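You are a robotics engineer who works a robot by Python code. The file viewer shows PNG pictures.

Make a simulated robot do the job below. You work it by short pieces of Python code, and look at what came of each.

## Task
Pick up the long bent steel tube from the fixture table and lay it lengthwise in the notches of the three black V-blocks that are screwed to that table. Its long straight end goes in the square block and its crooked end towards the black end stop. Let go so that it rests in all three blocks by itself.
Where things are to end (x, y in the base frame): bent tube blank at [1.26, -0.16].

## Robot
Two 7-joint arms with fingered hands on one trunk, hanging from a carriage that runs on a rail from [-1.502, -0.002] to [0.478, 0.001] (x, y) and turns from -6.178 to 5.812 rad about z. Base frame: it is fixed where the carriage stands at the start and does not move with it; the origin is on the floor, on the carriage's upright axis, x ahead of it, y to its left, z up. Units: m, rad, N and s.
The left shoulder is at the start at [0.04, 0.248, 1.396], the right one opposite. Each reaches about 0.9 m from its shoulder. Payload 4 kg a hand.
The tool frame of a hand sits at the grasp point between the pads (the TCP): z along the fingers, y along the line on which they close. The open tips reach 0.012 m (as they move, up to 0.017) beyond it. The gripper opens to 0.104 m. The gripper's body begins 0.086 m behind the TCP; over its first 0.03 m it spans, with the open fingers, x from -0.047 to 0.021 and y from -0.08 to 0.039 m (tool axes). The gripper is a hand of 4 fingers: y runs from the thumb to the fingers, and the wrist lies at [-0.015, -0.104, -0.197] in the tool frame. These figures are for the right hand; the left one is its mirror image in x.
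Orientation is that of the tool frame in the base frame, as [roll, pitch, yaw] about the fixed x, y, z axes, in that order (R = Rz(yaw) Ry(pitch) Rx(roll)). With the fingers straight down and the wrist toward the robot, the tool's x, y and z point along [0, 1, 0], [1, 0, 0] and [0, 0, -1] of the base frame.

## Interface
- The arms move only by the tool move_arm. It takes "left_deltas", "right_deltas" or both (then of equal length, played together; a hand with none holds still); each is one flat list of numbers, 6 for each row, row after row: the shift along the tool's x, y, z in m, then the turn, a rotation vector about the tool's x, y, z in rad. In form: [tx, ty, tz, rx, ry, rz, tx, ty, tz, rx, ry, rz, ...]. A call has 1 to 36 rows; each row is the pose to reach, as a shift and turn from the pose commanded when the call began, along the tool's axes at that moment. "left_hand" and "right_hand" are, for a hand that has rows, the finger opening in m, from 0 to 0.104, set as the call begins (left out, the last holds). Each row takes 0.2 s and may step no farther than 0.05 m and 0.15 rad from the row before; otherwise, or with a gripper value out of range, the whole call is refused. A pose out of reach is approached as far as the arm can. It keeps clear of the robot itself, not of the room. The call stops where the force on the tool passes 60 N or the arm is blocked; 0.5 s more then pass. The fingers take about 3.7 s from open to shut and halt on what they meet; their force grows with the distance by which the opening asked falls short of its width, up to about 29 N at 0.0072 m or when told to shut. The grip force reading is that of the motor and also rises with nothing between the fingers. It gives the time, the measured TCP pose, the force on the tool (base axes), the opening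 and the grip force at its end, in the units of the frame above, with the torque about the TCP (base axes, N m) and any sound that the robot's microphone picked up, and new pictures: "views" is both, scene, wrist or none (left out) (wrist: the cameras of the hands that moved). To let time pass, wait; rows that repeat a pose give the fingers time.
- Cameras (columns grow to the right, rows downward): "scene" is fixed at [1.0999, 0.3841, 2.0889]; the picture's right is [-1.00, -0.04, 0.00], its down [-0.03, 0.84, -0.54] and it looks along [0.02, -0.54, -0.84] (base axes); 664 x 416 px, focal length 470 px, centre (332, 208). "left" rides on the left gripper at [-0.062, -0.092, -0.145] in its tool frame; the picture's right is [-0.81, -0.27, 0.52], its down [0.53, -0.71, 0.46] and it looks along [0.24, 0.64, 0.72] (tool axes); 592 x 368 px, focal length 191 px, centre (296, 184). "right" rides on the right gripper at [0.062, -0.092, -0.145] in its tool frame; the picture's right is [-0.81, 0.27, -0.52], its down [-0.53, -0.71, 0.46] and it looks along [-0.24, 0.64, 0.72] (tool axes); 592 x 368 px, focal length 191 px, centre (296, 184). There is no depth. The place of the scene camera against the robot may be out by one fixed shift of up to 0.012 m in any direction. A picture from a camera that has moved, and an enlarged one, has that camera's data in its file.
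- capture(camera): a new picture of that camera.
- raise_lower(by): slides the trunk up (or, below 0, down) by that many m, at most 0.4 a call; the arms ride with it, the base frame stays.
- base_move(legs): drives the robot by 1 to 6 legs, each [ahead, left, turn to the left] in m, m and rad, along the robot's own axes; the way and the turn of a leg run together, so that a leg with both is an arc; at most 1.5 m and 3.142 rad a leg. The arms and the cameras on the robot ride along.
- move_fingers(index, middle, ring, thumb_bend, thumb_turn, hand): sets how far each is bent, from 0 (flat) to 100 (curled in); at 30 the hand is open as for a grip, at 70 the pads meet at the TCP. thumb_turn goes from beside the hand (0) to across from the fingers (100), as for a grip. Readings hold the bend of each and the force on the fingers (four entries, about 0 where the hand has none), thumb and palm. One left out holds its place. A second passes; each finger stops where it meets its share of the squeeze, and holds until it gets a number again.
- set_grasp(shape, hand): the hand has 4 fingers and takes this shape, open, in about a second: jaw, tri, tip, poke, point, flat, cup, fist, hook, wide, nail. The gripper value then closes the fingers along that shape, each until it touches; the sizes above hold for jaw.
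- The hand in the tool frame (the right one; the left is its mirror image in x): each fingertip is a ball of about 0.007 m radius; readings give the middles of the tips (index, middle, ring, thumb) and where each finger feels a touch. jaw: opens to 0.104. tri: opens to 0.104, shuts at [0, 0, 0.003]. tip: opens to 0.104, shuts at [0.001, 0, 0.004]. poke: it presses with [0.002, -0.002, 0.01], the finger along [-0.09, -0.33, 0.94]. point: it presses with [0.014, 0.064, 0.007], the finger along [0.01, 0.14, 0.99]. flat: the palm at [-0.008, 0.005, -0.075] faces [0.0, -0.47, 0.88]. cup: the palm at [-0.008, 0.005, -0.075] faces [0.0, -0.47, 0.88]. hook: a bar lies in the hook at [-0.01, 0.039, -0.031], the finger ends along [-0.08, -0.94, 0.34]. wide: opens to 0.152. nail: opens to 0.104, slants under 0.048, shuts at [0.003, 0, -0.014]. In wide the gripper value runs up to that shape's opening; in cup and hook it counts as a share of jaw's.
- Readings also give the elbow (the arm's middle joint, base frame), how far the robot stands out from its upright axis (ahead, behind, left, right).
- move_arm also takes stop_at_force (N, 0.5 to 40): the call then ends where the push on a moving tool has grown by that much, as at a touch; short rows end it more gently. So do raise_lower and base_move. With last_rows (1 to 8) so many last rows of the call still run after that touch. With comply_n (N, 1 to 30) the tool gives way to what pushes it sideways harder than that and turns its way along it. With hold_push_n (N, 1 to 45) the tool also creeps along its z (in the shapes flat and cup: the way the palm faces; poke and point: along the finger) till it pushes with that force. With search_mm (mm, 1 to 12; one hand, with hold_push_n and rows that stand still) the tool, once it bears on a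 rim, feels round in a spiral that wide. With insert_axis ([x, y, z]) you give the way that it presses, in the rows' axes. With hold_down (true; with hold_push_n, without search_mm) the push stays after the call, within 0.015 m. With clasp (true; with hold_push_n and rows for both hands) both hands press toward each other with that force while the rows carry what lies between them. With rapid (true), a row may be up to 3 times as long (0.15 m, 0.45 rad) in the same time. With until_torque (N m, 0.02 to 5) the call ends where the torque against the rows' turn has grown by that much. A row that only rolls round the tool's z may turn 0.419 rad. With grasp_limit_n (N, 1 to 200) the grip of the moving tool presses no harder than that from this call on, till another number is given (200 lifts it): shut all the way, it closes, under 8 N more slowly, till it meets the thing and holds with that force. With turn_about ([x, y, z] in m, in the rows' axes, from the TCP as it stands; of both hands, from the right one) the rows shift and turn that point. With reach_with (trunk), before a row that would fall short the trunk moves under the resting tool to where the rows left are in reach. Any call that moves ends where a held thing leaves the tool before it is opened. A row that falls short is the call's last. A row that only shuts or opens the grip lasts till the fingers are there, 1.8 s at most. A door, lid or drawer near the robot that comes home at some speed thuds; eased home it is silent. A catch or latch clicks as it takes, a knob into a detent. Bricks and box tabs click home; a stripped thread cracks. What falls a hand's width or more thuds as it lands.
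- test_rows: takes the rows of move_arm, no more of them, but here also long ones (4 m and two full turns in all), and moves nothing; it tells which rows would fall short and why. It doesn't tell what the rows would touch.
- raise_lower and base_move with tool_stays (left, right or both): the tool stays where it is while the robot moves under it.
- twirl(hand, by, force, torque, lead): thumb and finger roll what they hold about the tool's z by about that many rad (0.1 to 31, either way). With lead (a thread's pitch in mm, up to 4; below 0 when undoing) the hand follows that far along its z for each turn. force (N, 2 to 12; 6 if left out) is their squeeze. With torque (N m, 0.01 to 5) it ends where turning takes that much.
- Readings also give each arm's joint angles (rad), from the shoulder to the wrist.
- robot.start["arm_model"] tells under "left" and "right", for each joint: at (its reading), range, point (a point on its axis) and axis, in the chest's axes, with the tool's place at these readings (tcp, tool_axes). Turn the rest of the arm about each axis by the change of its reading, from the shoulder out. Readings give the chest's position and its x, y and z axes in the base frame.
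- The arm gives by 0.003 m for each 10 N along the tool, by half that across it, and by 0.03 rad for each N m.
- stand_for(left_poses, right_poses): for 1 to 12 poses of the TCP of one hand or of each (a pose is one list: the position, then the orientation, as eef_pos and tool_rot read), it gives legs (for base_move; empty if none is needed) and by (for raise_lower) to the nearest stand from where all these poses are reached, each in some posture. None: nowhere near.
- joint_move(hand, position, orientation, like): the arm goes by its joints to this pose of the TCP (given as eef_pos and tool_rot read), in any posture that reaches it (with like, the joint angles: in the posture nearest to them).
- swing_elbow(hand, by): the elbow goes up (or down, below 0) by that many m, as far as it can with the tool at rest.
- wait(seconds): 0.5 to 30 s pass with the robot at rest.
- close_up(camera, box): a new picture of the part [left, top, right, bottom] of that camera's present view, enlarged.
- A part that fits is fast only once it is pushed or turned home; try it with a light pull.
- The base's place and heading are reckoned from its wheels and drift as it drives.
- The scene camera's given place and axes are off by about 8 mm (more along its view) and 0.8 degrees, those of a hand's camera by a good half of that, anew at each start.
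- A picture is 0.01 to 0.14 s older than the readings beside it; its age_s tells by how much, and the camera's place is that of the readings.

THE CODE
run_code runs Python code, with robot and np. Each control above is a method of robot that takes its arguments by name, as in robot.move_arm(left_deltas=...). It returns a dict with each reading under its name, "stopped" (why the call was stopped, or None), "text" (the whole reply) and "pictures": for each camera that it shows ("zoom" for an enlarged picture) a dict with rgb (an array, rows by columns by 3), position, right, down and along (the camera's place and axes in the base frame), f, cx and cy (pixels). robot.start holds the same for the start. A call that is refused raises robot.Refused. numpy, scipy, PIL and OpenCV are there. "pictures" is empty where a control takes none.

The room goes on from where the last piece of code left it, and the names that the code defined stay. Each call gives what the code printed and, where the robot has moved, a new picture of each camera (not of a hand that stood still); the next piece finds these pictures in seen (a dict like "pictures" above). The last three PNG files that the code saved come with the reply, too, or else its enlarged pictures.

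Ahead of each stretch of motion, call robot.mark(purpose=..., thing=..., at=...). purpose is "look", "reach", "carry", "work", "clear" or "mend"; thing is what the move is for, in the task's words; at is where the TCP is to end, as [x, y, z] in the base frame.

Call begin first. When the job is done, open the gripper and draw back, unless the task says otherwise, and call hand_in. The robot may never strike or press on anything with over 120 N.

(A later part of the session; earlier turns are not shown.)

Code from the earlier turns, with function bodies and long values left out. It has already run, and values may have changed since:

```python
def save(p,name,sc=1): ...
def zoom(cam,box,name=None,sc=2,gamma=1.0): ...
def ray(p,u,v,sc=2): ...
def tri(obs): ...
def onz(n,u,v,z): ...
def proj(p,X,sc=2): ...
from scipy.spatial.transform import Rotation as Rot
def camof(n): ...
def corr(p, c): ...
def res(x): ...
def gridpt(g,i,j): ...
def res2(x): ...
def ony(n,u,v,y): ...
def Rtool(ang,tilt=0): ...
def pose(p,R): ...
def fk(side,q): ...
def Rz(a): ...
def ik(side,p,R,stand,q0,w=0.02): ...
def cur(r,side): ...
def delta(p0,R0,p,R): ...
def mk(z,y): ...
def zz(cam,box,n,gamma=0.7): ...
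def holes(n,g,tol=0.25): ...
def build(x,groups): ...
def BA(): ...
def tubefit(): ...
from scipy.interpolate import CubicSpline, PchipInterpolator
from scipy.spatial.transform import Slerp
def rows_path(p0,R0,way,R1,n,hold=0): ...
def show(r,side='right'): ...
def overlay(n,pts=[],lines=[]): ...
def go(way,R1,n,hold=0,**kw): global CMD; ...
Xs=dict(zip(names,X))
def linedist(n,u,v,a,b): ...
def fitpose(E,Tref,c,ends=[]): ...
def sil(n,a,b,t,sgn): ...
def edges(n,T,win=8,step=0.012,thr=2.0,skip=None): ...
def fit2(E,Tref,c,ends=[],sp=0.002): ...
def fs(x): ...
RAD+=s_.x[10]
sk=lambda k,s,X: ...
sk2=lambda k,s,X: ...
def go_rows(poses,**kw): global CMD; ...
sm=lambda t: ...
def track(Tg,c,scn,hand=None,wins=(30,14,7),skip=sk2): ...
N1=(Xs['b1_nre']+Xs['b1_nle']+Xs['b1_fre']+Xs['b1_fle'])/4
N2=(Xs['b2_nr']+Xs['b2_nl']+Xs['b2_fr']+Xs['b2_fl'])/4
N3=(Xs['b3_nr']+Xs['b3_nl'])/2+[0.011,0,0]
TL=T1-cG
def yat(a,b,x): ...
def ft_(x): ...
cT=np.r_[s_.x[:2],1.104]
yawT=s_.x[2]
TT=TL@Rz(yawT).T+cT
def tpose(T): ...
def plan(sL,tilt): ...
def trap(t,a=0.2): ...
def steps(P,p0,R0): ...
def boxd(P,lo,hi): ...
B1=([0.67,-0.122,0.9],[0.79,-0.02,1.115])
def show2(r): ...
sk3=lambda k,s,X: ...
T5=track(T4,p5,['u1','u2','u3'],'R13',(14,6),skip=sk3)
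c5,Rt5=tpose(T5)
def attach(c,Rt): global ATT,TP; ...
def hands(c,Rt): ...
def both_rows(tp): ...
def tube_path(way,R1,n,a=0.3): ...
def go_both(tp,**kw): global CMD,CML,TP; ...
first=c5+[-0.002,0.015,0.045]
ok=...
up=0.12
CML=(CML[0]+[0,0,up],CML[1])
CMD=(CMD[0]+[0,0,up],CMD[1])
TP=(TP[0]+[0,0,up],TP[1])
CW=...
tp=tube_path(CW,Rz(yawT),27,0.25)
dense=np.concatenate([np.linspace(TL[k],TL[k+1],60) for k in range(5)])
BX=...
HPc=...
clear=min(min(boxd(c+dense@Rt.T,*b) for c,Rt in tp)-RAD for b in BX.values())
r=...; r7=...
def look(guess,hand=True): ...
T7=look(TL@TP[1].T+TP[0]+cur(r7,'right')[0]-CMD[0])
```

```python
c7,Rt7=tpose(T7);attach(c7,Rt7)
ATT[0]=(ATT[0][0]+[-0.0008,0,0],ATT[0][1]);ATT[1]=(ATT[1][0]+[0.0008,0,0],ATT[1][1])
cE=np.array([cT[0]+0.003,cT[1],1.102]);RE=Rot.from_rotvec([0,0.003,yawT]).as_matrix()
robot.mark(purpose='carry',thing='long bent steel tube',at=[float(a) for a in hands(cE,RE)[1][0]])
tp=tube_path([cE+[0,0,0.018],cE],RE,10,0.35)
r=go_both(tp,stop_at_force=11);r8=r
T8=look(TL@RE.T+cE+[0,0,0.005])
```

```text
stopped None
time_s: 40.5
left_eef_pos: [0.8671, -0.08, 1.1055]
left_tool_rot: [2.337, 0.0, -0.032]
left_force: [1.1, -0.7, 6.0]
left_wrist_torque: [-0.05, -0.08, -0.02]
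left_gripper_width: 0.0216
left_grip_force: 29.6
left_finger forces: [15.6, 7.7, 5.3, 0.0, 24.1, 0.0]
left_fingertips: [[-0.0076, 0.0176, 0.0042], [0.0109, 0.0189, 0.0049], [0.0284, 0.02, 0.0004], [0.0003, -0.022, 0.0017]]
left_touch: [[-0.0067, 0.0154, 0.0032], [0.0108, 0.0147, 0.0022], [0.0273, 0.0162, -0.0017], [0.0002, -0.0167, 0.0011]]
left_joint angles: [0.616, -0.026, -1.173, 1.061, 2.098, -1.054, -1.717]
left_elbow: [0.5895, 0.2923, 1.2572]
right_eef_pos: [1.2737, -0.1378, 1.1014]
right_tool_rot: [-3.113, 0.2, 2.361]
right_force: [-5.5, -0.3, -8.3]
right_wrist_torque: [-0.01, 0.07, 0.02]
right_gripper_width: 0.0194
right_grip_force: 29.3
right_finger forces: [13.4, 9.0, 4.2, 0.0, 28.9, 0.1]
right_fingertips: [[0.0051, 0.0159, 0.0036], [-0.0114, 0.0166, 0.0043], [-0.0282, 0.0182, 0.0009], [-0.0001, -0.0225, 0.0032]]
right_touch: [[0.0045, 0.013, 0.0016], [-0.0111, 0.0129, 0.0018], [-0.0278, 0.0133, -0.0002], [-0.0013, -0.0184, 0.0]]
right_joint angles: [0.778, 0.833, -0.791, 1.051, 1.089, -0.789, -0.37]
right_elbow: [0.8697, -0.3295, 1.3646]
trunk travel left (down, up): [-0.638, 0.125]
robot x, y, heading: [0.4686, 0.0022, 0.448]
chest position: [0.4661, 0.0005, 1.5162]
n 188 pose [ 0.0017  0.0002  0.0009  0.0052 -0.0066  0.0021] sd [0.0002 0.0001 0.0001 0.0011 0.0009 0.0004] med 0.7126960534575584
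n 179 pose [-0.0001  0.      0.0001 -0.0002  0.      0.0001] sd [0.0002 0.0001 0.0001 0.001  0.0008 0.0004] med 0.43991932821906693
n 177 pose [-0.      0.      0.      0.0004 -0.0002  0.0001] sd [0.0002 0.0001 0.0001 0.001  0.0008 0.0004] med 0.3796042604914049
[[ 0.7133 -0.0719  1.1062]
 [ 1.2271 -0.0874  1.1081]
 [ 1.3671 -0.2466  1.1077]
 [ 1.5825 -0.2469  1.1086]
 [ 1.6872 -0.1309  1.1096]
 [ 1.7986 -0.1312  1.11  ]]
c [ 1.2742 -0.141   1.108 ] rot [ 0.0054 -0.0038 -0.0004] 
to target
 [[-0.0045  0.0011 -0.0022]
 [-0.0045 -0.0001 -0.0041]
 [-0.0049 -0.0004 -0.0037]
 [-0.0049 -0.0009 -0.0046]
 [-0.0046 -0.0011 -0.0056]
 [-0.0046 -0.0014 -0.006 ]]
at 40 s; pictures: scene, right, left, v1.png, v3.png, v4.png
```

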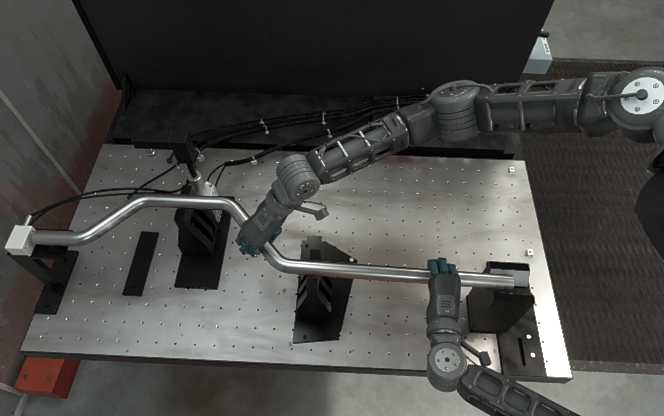

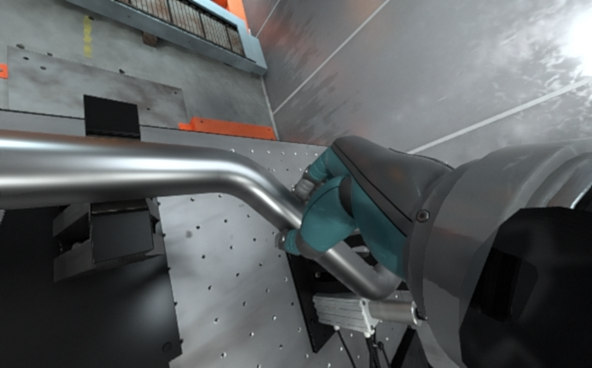

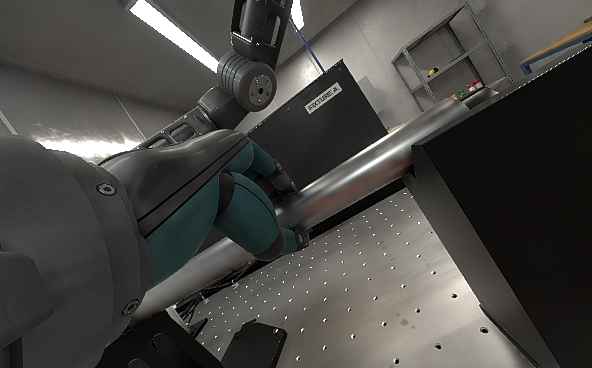

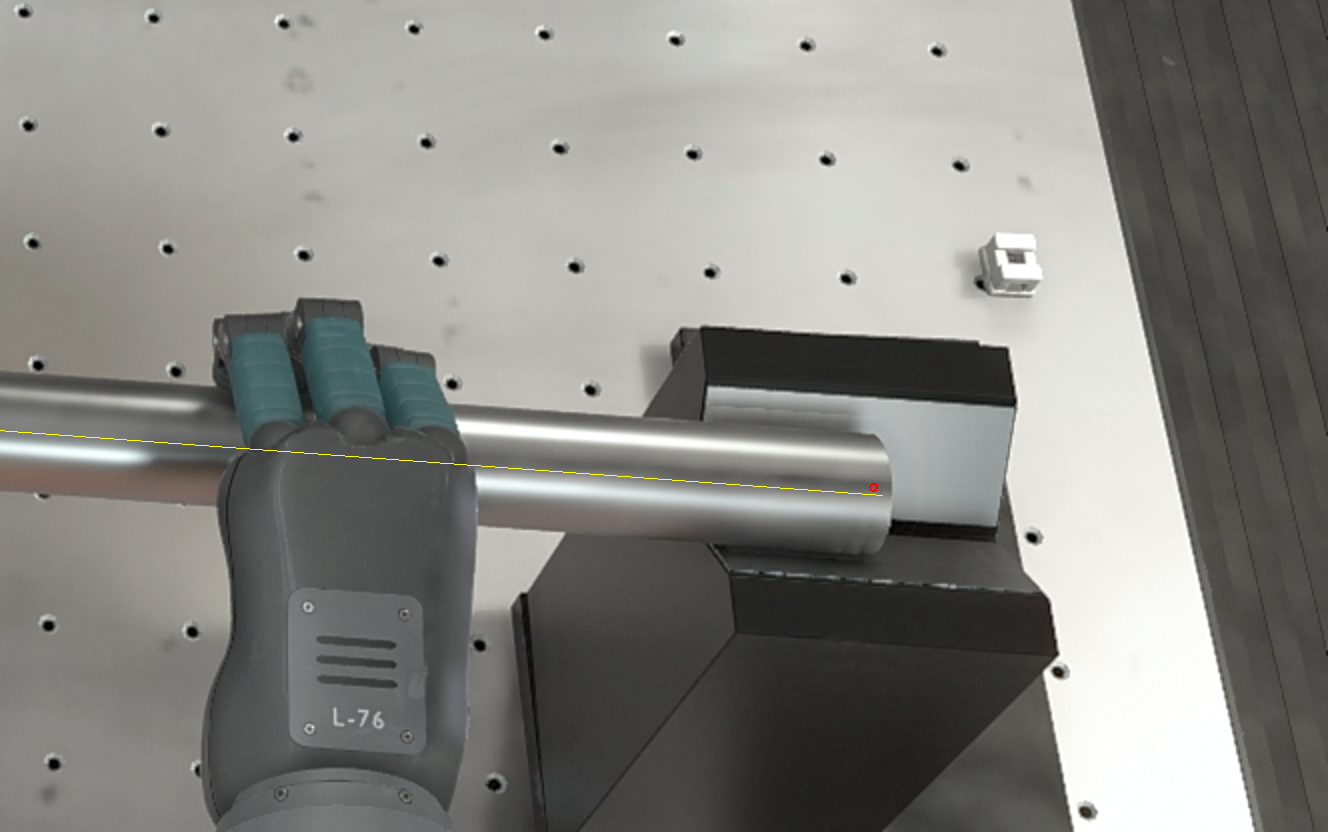

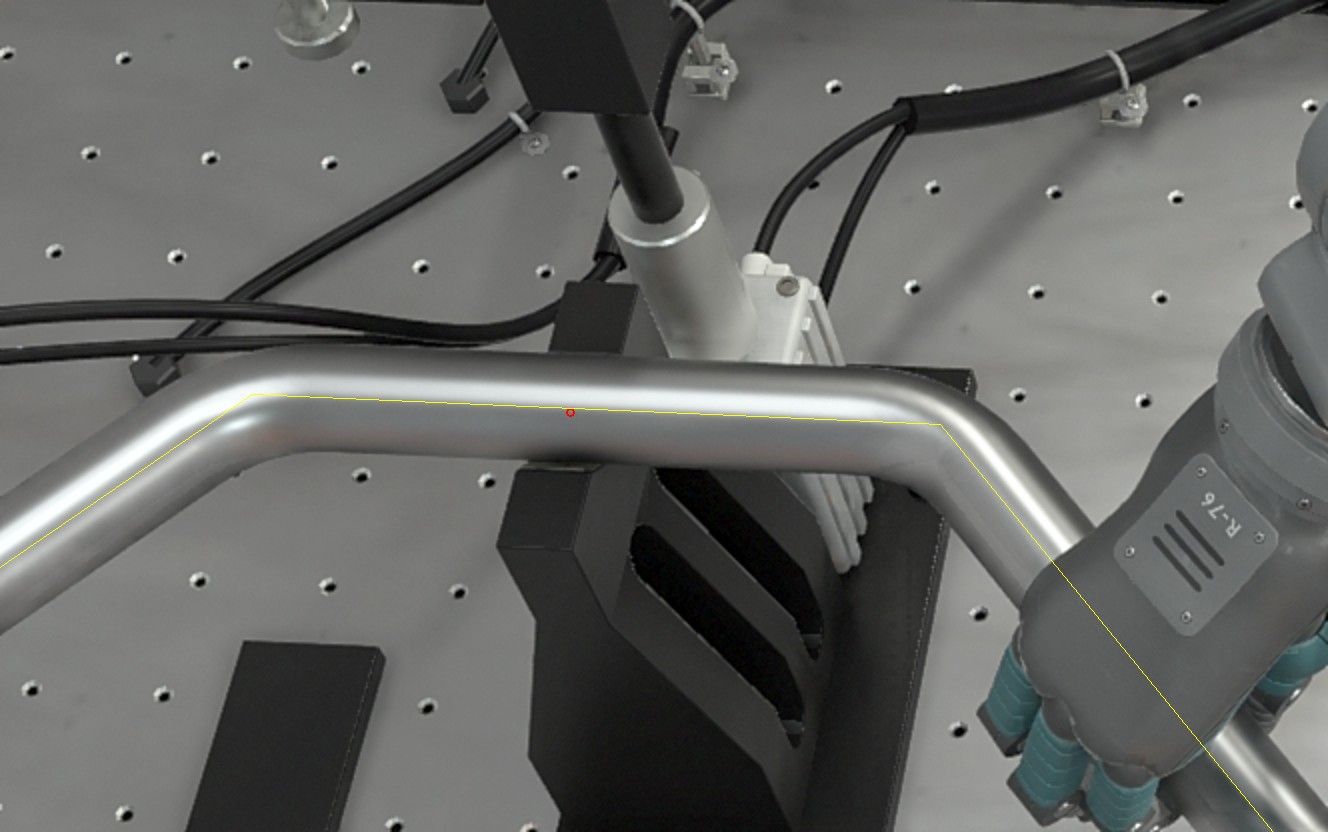

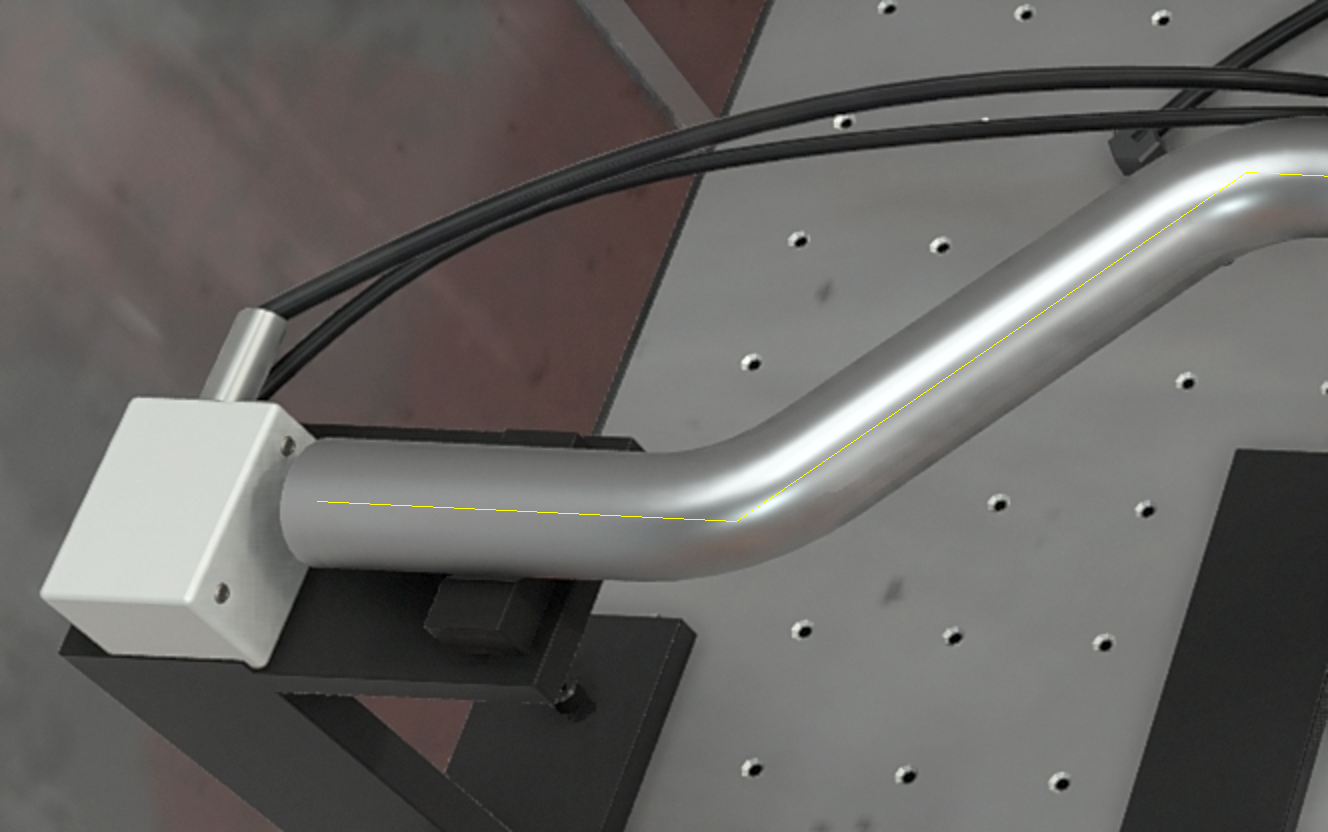

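```python
wl=[CML[0]-0.05*CML[1][:,2],CML[0]+[0.0,0.14,0.12]]
wr=[CMD[0]-0.05*CMD[1][:,2],CMD[0]+[-0.05,-0.02,0.11],CMD[0]+[-0.14,-0.10,0.15]]
rl=[0.0]*6*4+rows_path(*CML,wl,CML[1],11);rr=[0.0]*6*4+rows_path(*CMD,wr,CMD[1],11)
t=robot.test_rows(left_deltas=rl,right_deltas=rr);print(t['text'])
if t['text'].startswith('every'):
    robot.mark(purpose='clear',thing='long bent steel tube',at=[float(a) for a in wr[-1]])
    r=robot.move_arm(left_deltas=rl,right_deltas=rr,left_hand=0.085,right_hand=0.085);show2(r)
    T9=look(T8,hand=False);print('box centre',(T9.min(0)+T9.max(0))/2)
    zz('scene',[265,225,365,300],'f2',0.55);zz('scene',[0,160,260,290],'f3',0.6);zz('scene',[440,240,560,320],'f1',0.6)
```

```text
every row is in reach
left fingertips at the last pose, as now bent (base frame): [[0.861, 0.046, 1.233], [0.879, 0.045, 1.234], [0.896, 0.047, 1.237], [0.868, 0.075, 1.206]]
right fingertips at the last pose, as now bent (base frame): [[1.143, -0.224, 1.245], [1.155, -0.234, 1.248], [1.167, -0.245, 1.255], [1.12, -0.254, 1.248]]
stopped None
time_s: 46.2
left_eef_pos: [0.8672, 0.0604, 1.2225]
left_tool_rot: [2.344, -0.004, -0.027]
left_force: [0.2, 0.5, 0.3]
left_wrist_torque: [-0.02, 0.01, 0.02]
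left_gripper_width: 0.0845
left_grip_force: 0.0
left_finger forces: [0.0, 0.0, 0.0, 0.0, 0.0, 0.0]
left_fingertips: [[-0.0058, 0.0487, 0.0047], [0.0118, 0.0485, 0.0042], [0.028, 0.0507, -0.0006], [-0.0003, -0.0503, 0.0031]]
left_joint angles: [0.731, 0.323, -1.047, 1.457, 2.182, -1.161, -1.466]
left_elbow: [0.5636, 0.4076, 1.2888]
right_eef_pos: [1.1361, -0.2374, 1.2504]
right_tool_rot: [-3.115, 0.204, 2.362]
right_force: [0.6, 0.6, 0.8]
right_wrist_torque: [0.0, 0.0, 0.0]
right_gripper_width: 0.0854
right_grip_force: 0.0
right_finger forces: [0.1, 0.1, 0.0, 0.0, 0.1, 0.0]
right_fingertips: [[0.006, 0.0492, 0.0033], [-0.0117, 0.0488, 0.0049], [-0.0266, 0.0501, 0.0005], [0.0, -0.0514, 0.003]]
right_joint angles: [0.466, 1.644, -0.689, 1.878, 1.379, -0.709, -0.038]
right_elbow: [0.7679, -0.4929, 1.5314]
trunk travel left (down, up): [-0.638, 0.125]
robot x, y, heading: [0.4687, 0.0021, 0.448]
chest position: [0.4664, 0.0014, 1.5167]
n 175 pose [ 0.0008 -0.0002 -0.0003 -0.0026  0.0025 -0.0007] sd [0.0002 0.0004 0.0009 0.0017 0.0015 0.0007] med 0.40435519414915716
n 175 pose [ 0.0001 -0.0001 -0.0001 -0.      0.0001 -0.0001] sd [0.0001 0.0004 0.0008 0.0015 0.0013 0.0007] med 0.3202851233939825
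n 176 pose [-0.     -0.     -0.0001  0.     -0.0004  0.0002] sd [0.0001 0.0004 0.0008 0.0015 0.0013 0.0007] med 0.3289230888233255
[[ 0.7141 -0.0719  1.1067]
 [ 1.228  -0.0877  1.1075]
 [ 1.3679 -0.247   1.1073]
 [ 1.5833 -0.2474  1.1076]
 [ 1.688  -0.1315  1.1081]
 [ 1.7995 -0.1318  1.1083]]
c [ 1.2751 -0.1413  1.1074] rot [ 0.0028 -0.0016 -0.001 ] 
to target
 [[-0.0054  0.0012 -0.0027]
 [-0.0054  0.0003 -0.0035]
 [-0.0057  0.     -0.0033]
 [-0.0057 -0.0004 -0.0036]
 [-0.0055 -0.0005 -0.0041]
 [-0.0055 -0.0007 -0.0043]]
box centre [ 1.2568 -0.1596  1.1075]
at 46 s; pictures: scene, right, left, f2.png, f3.png, f1.png
```

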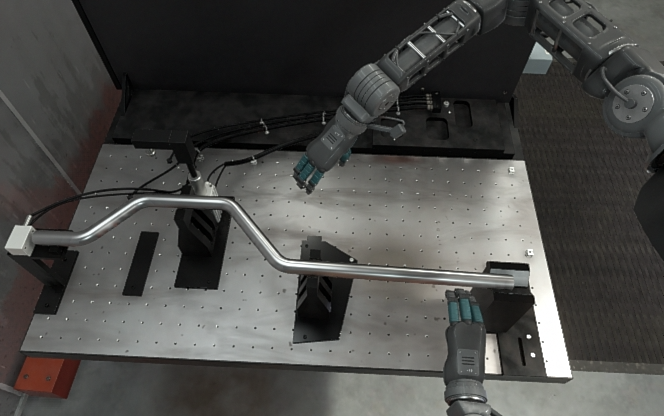

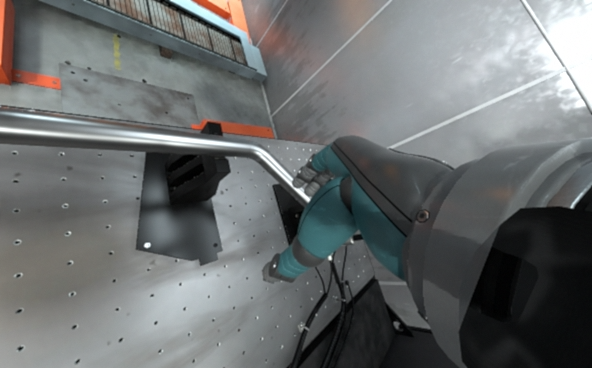

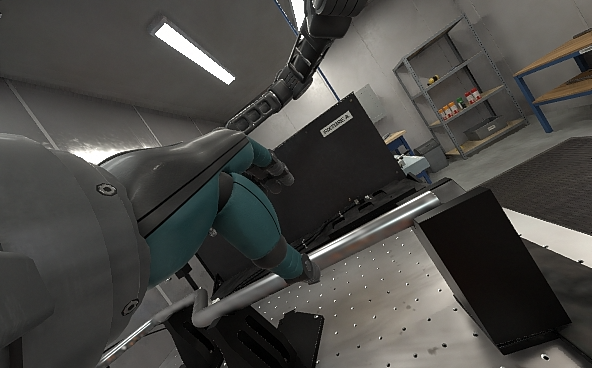

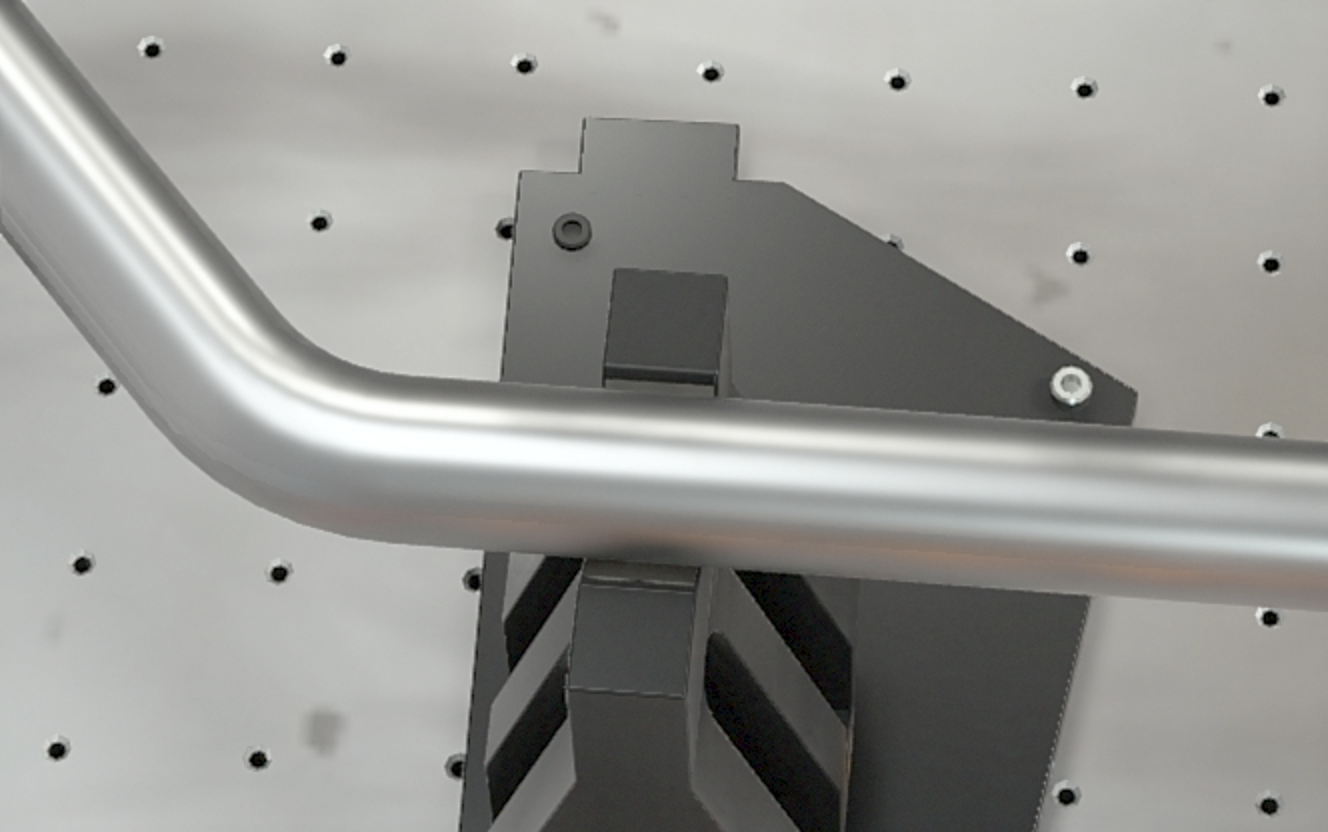

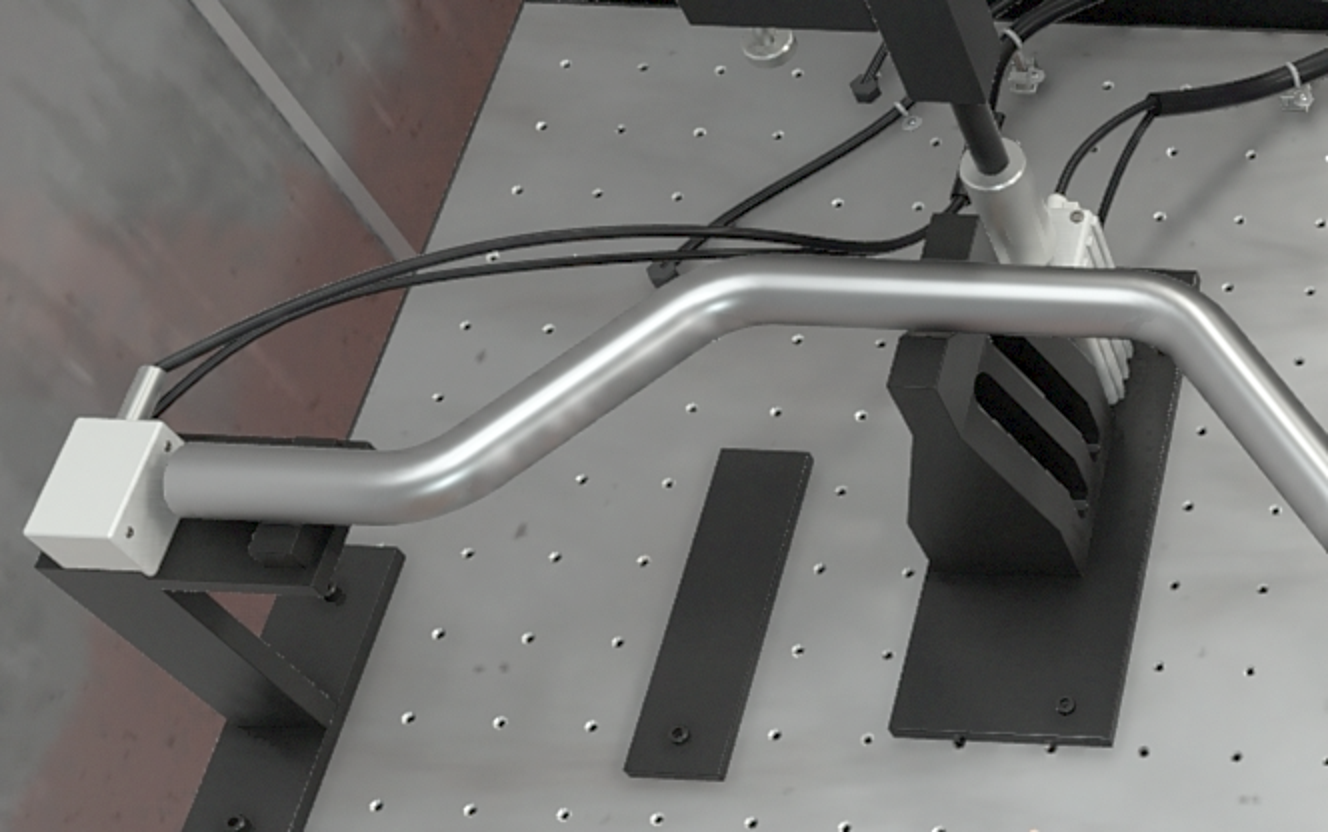

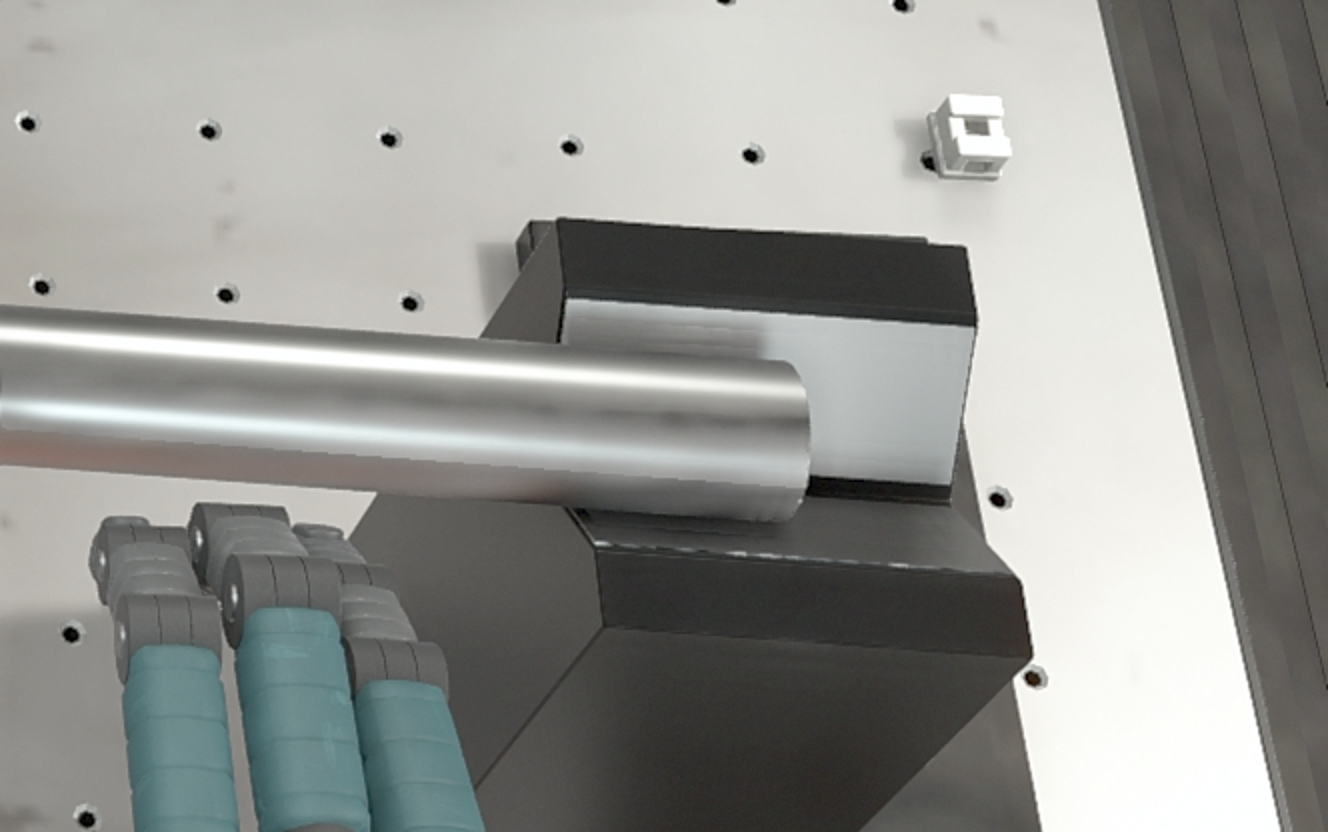

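Request:
hand_in()

```text
Handed in.
```

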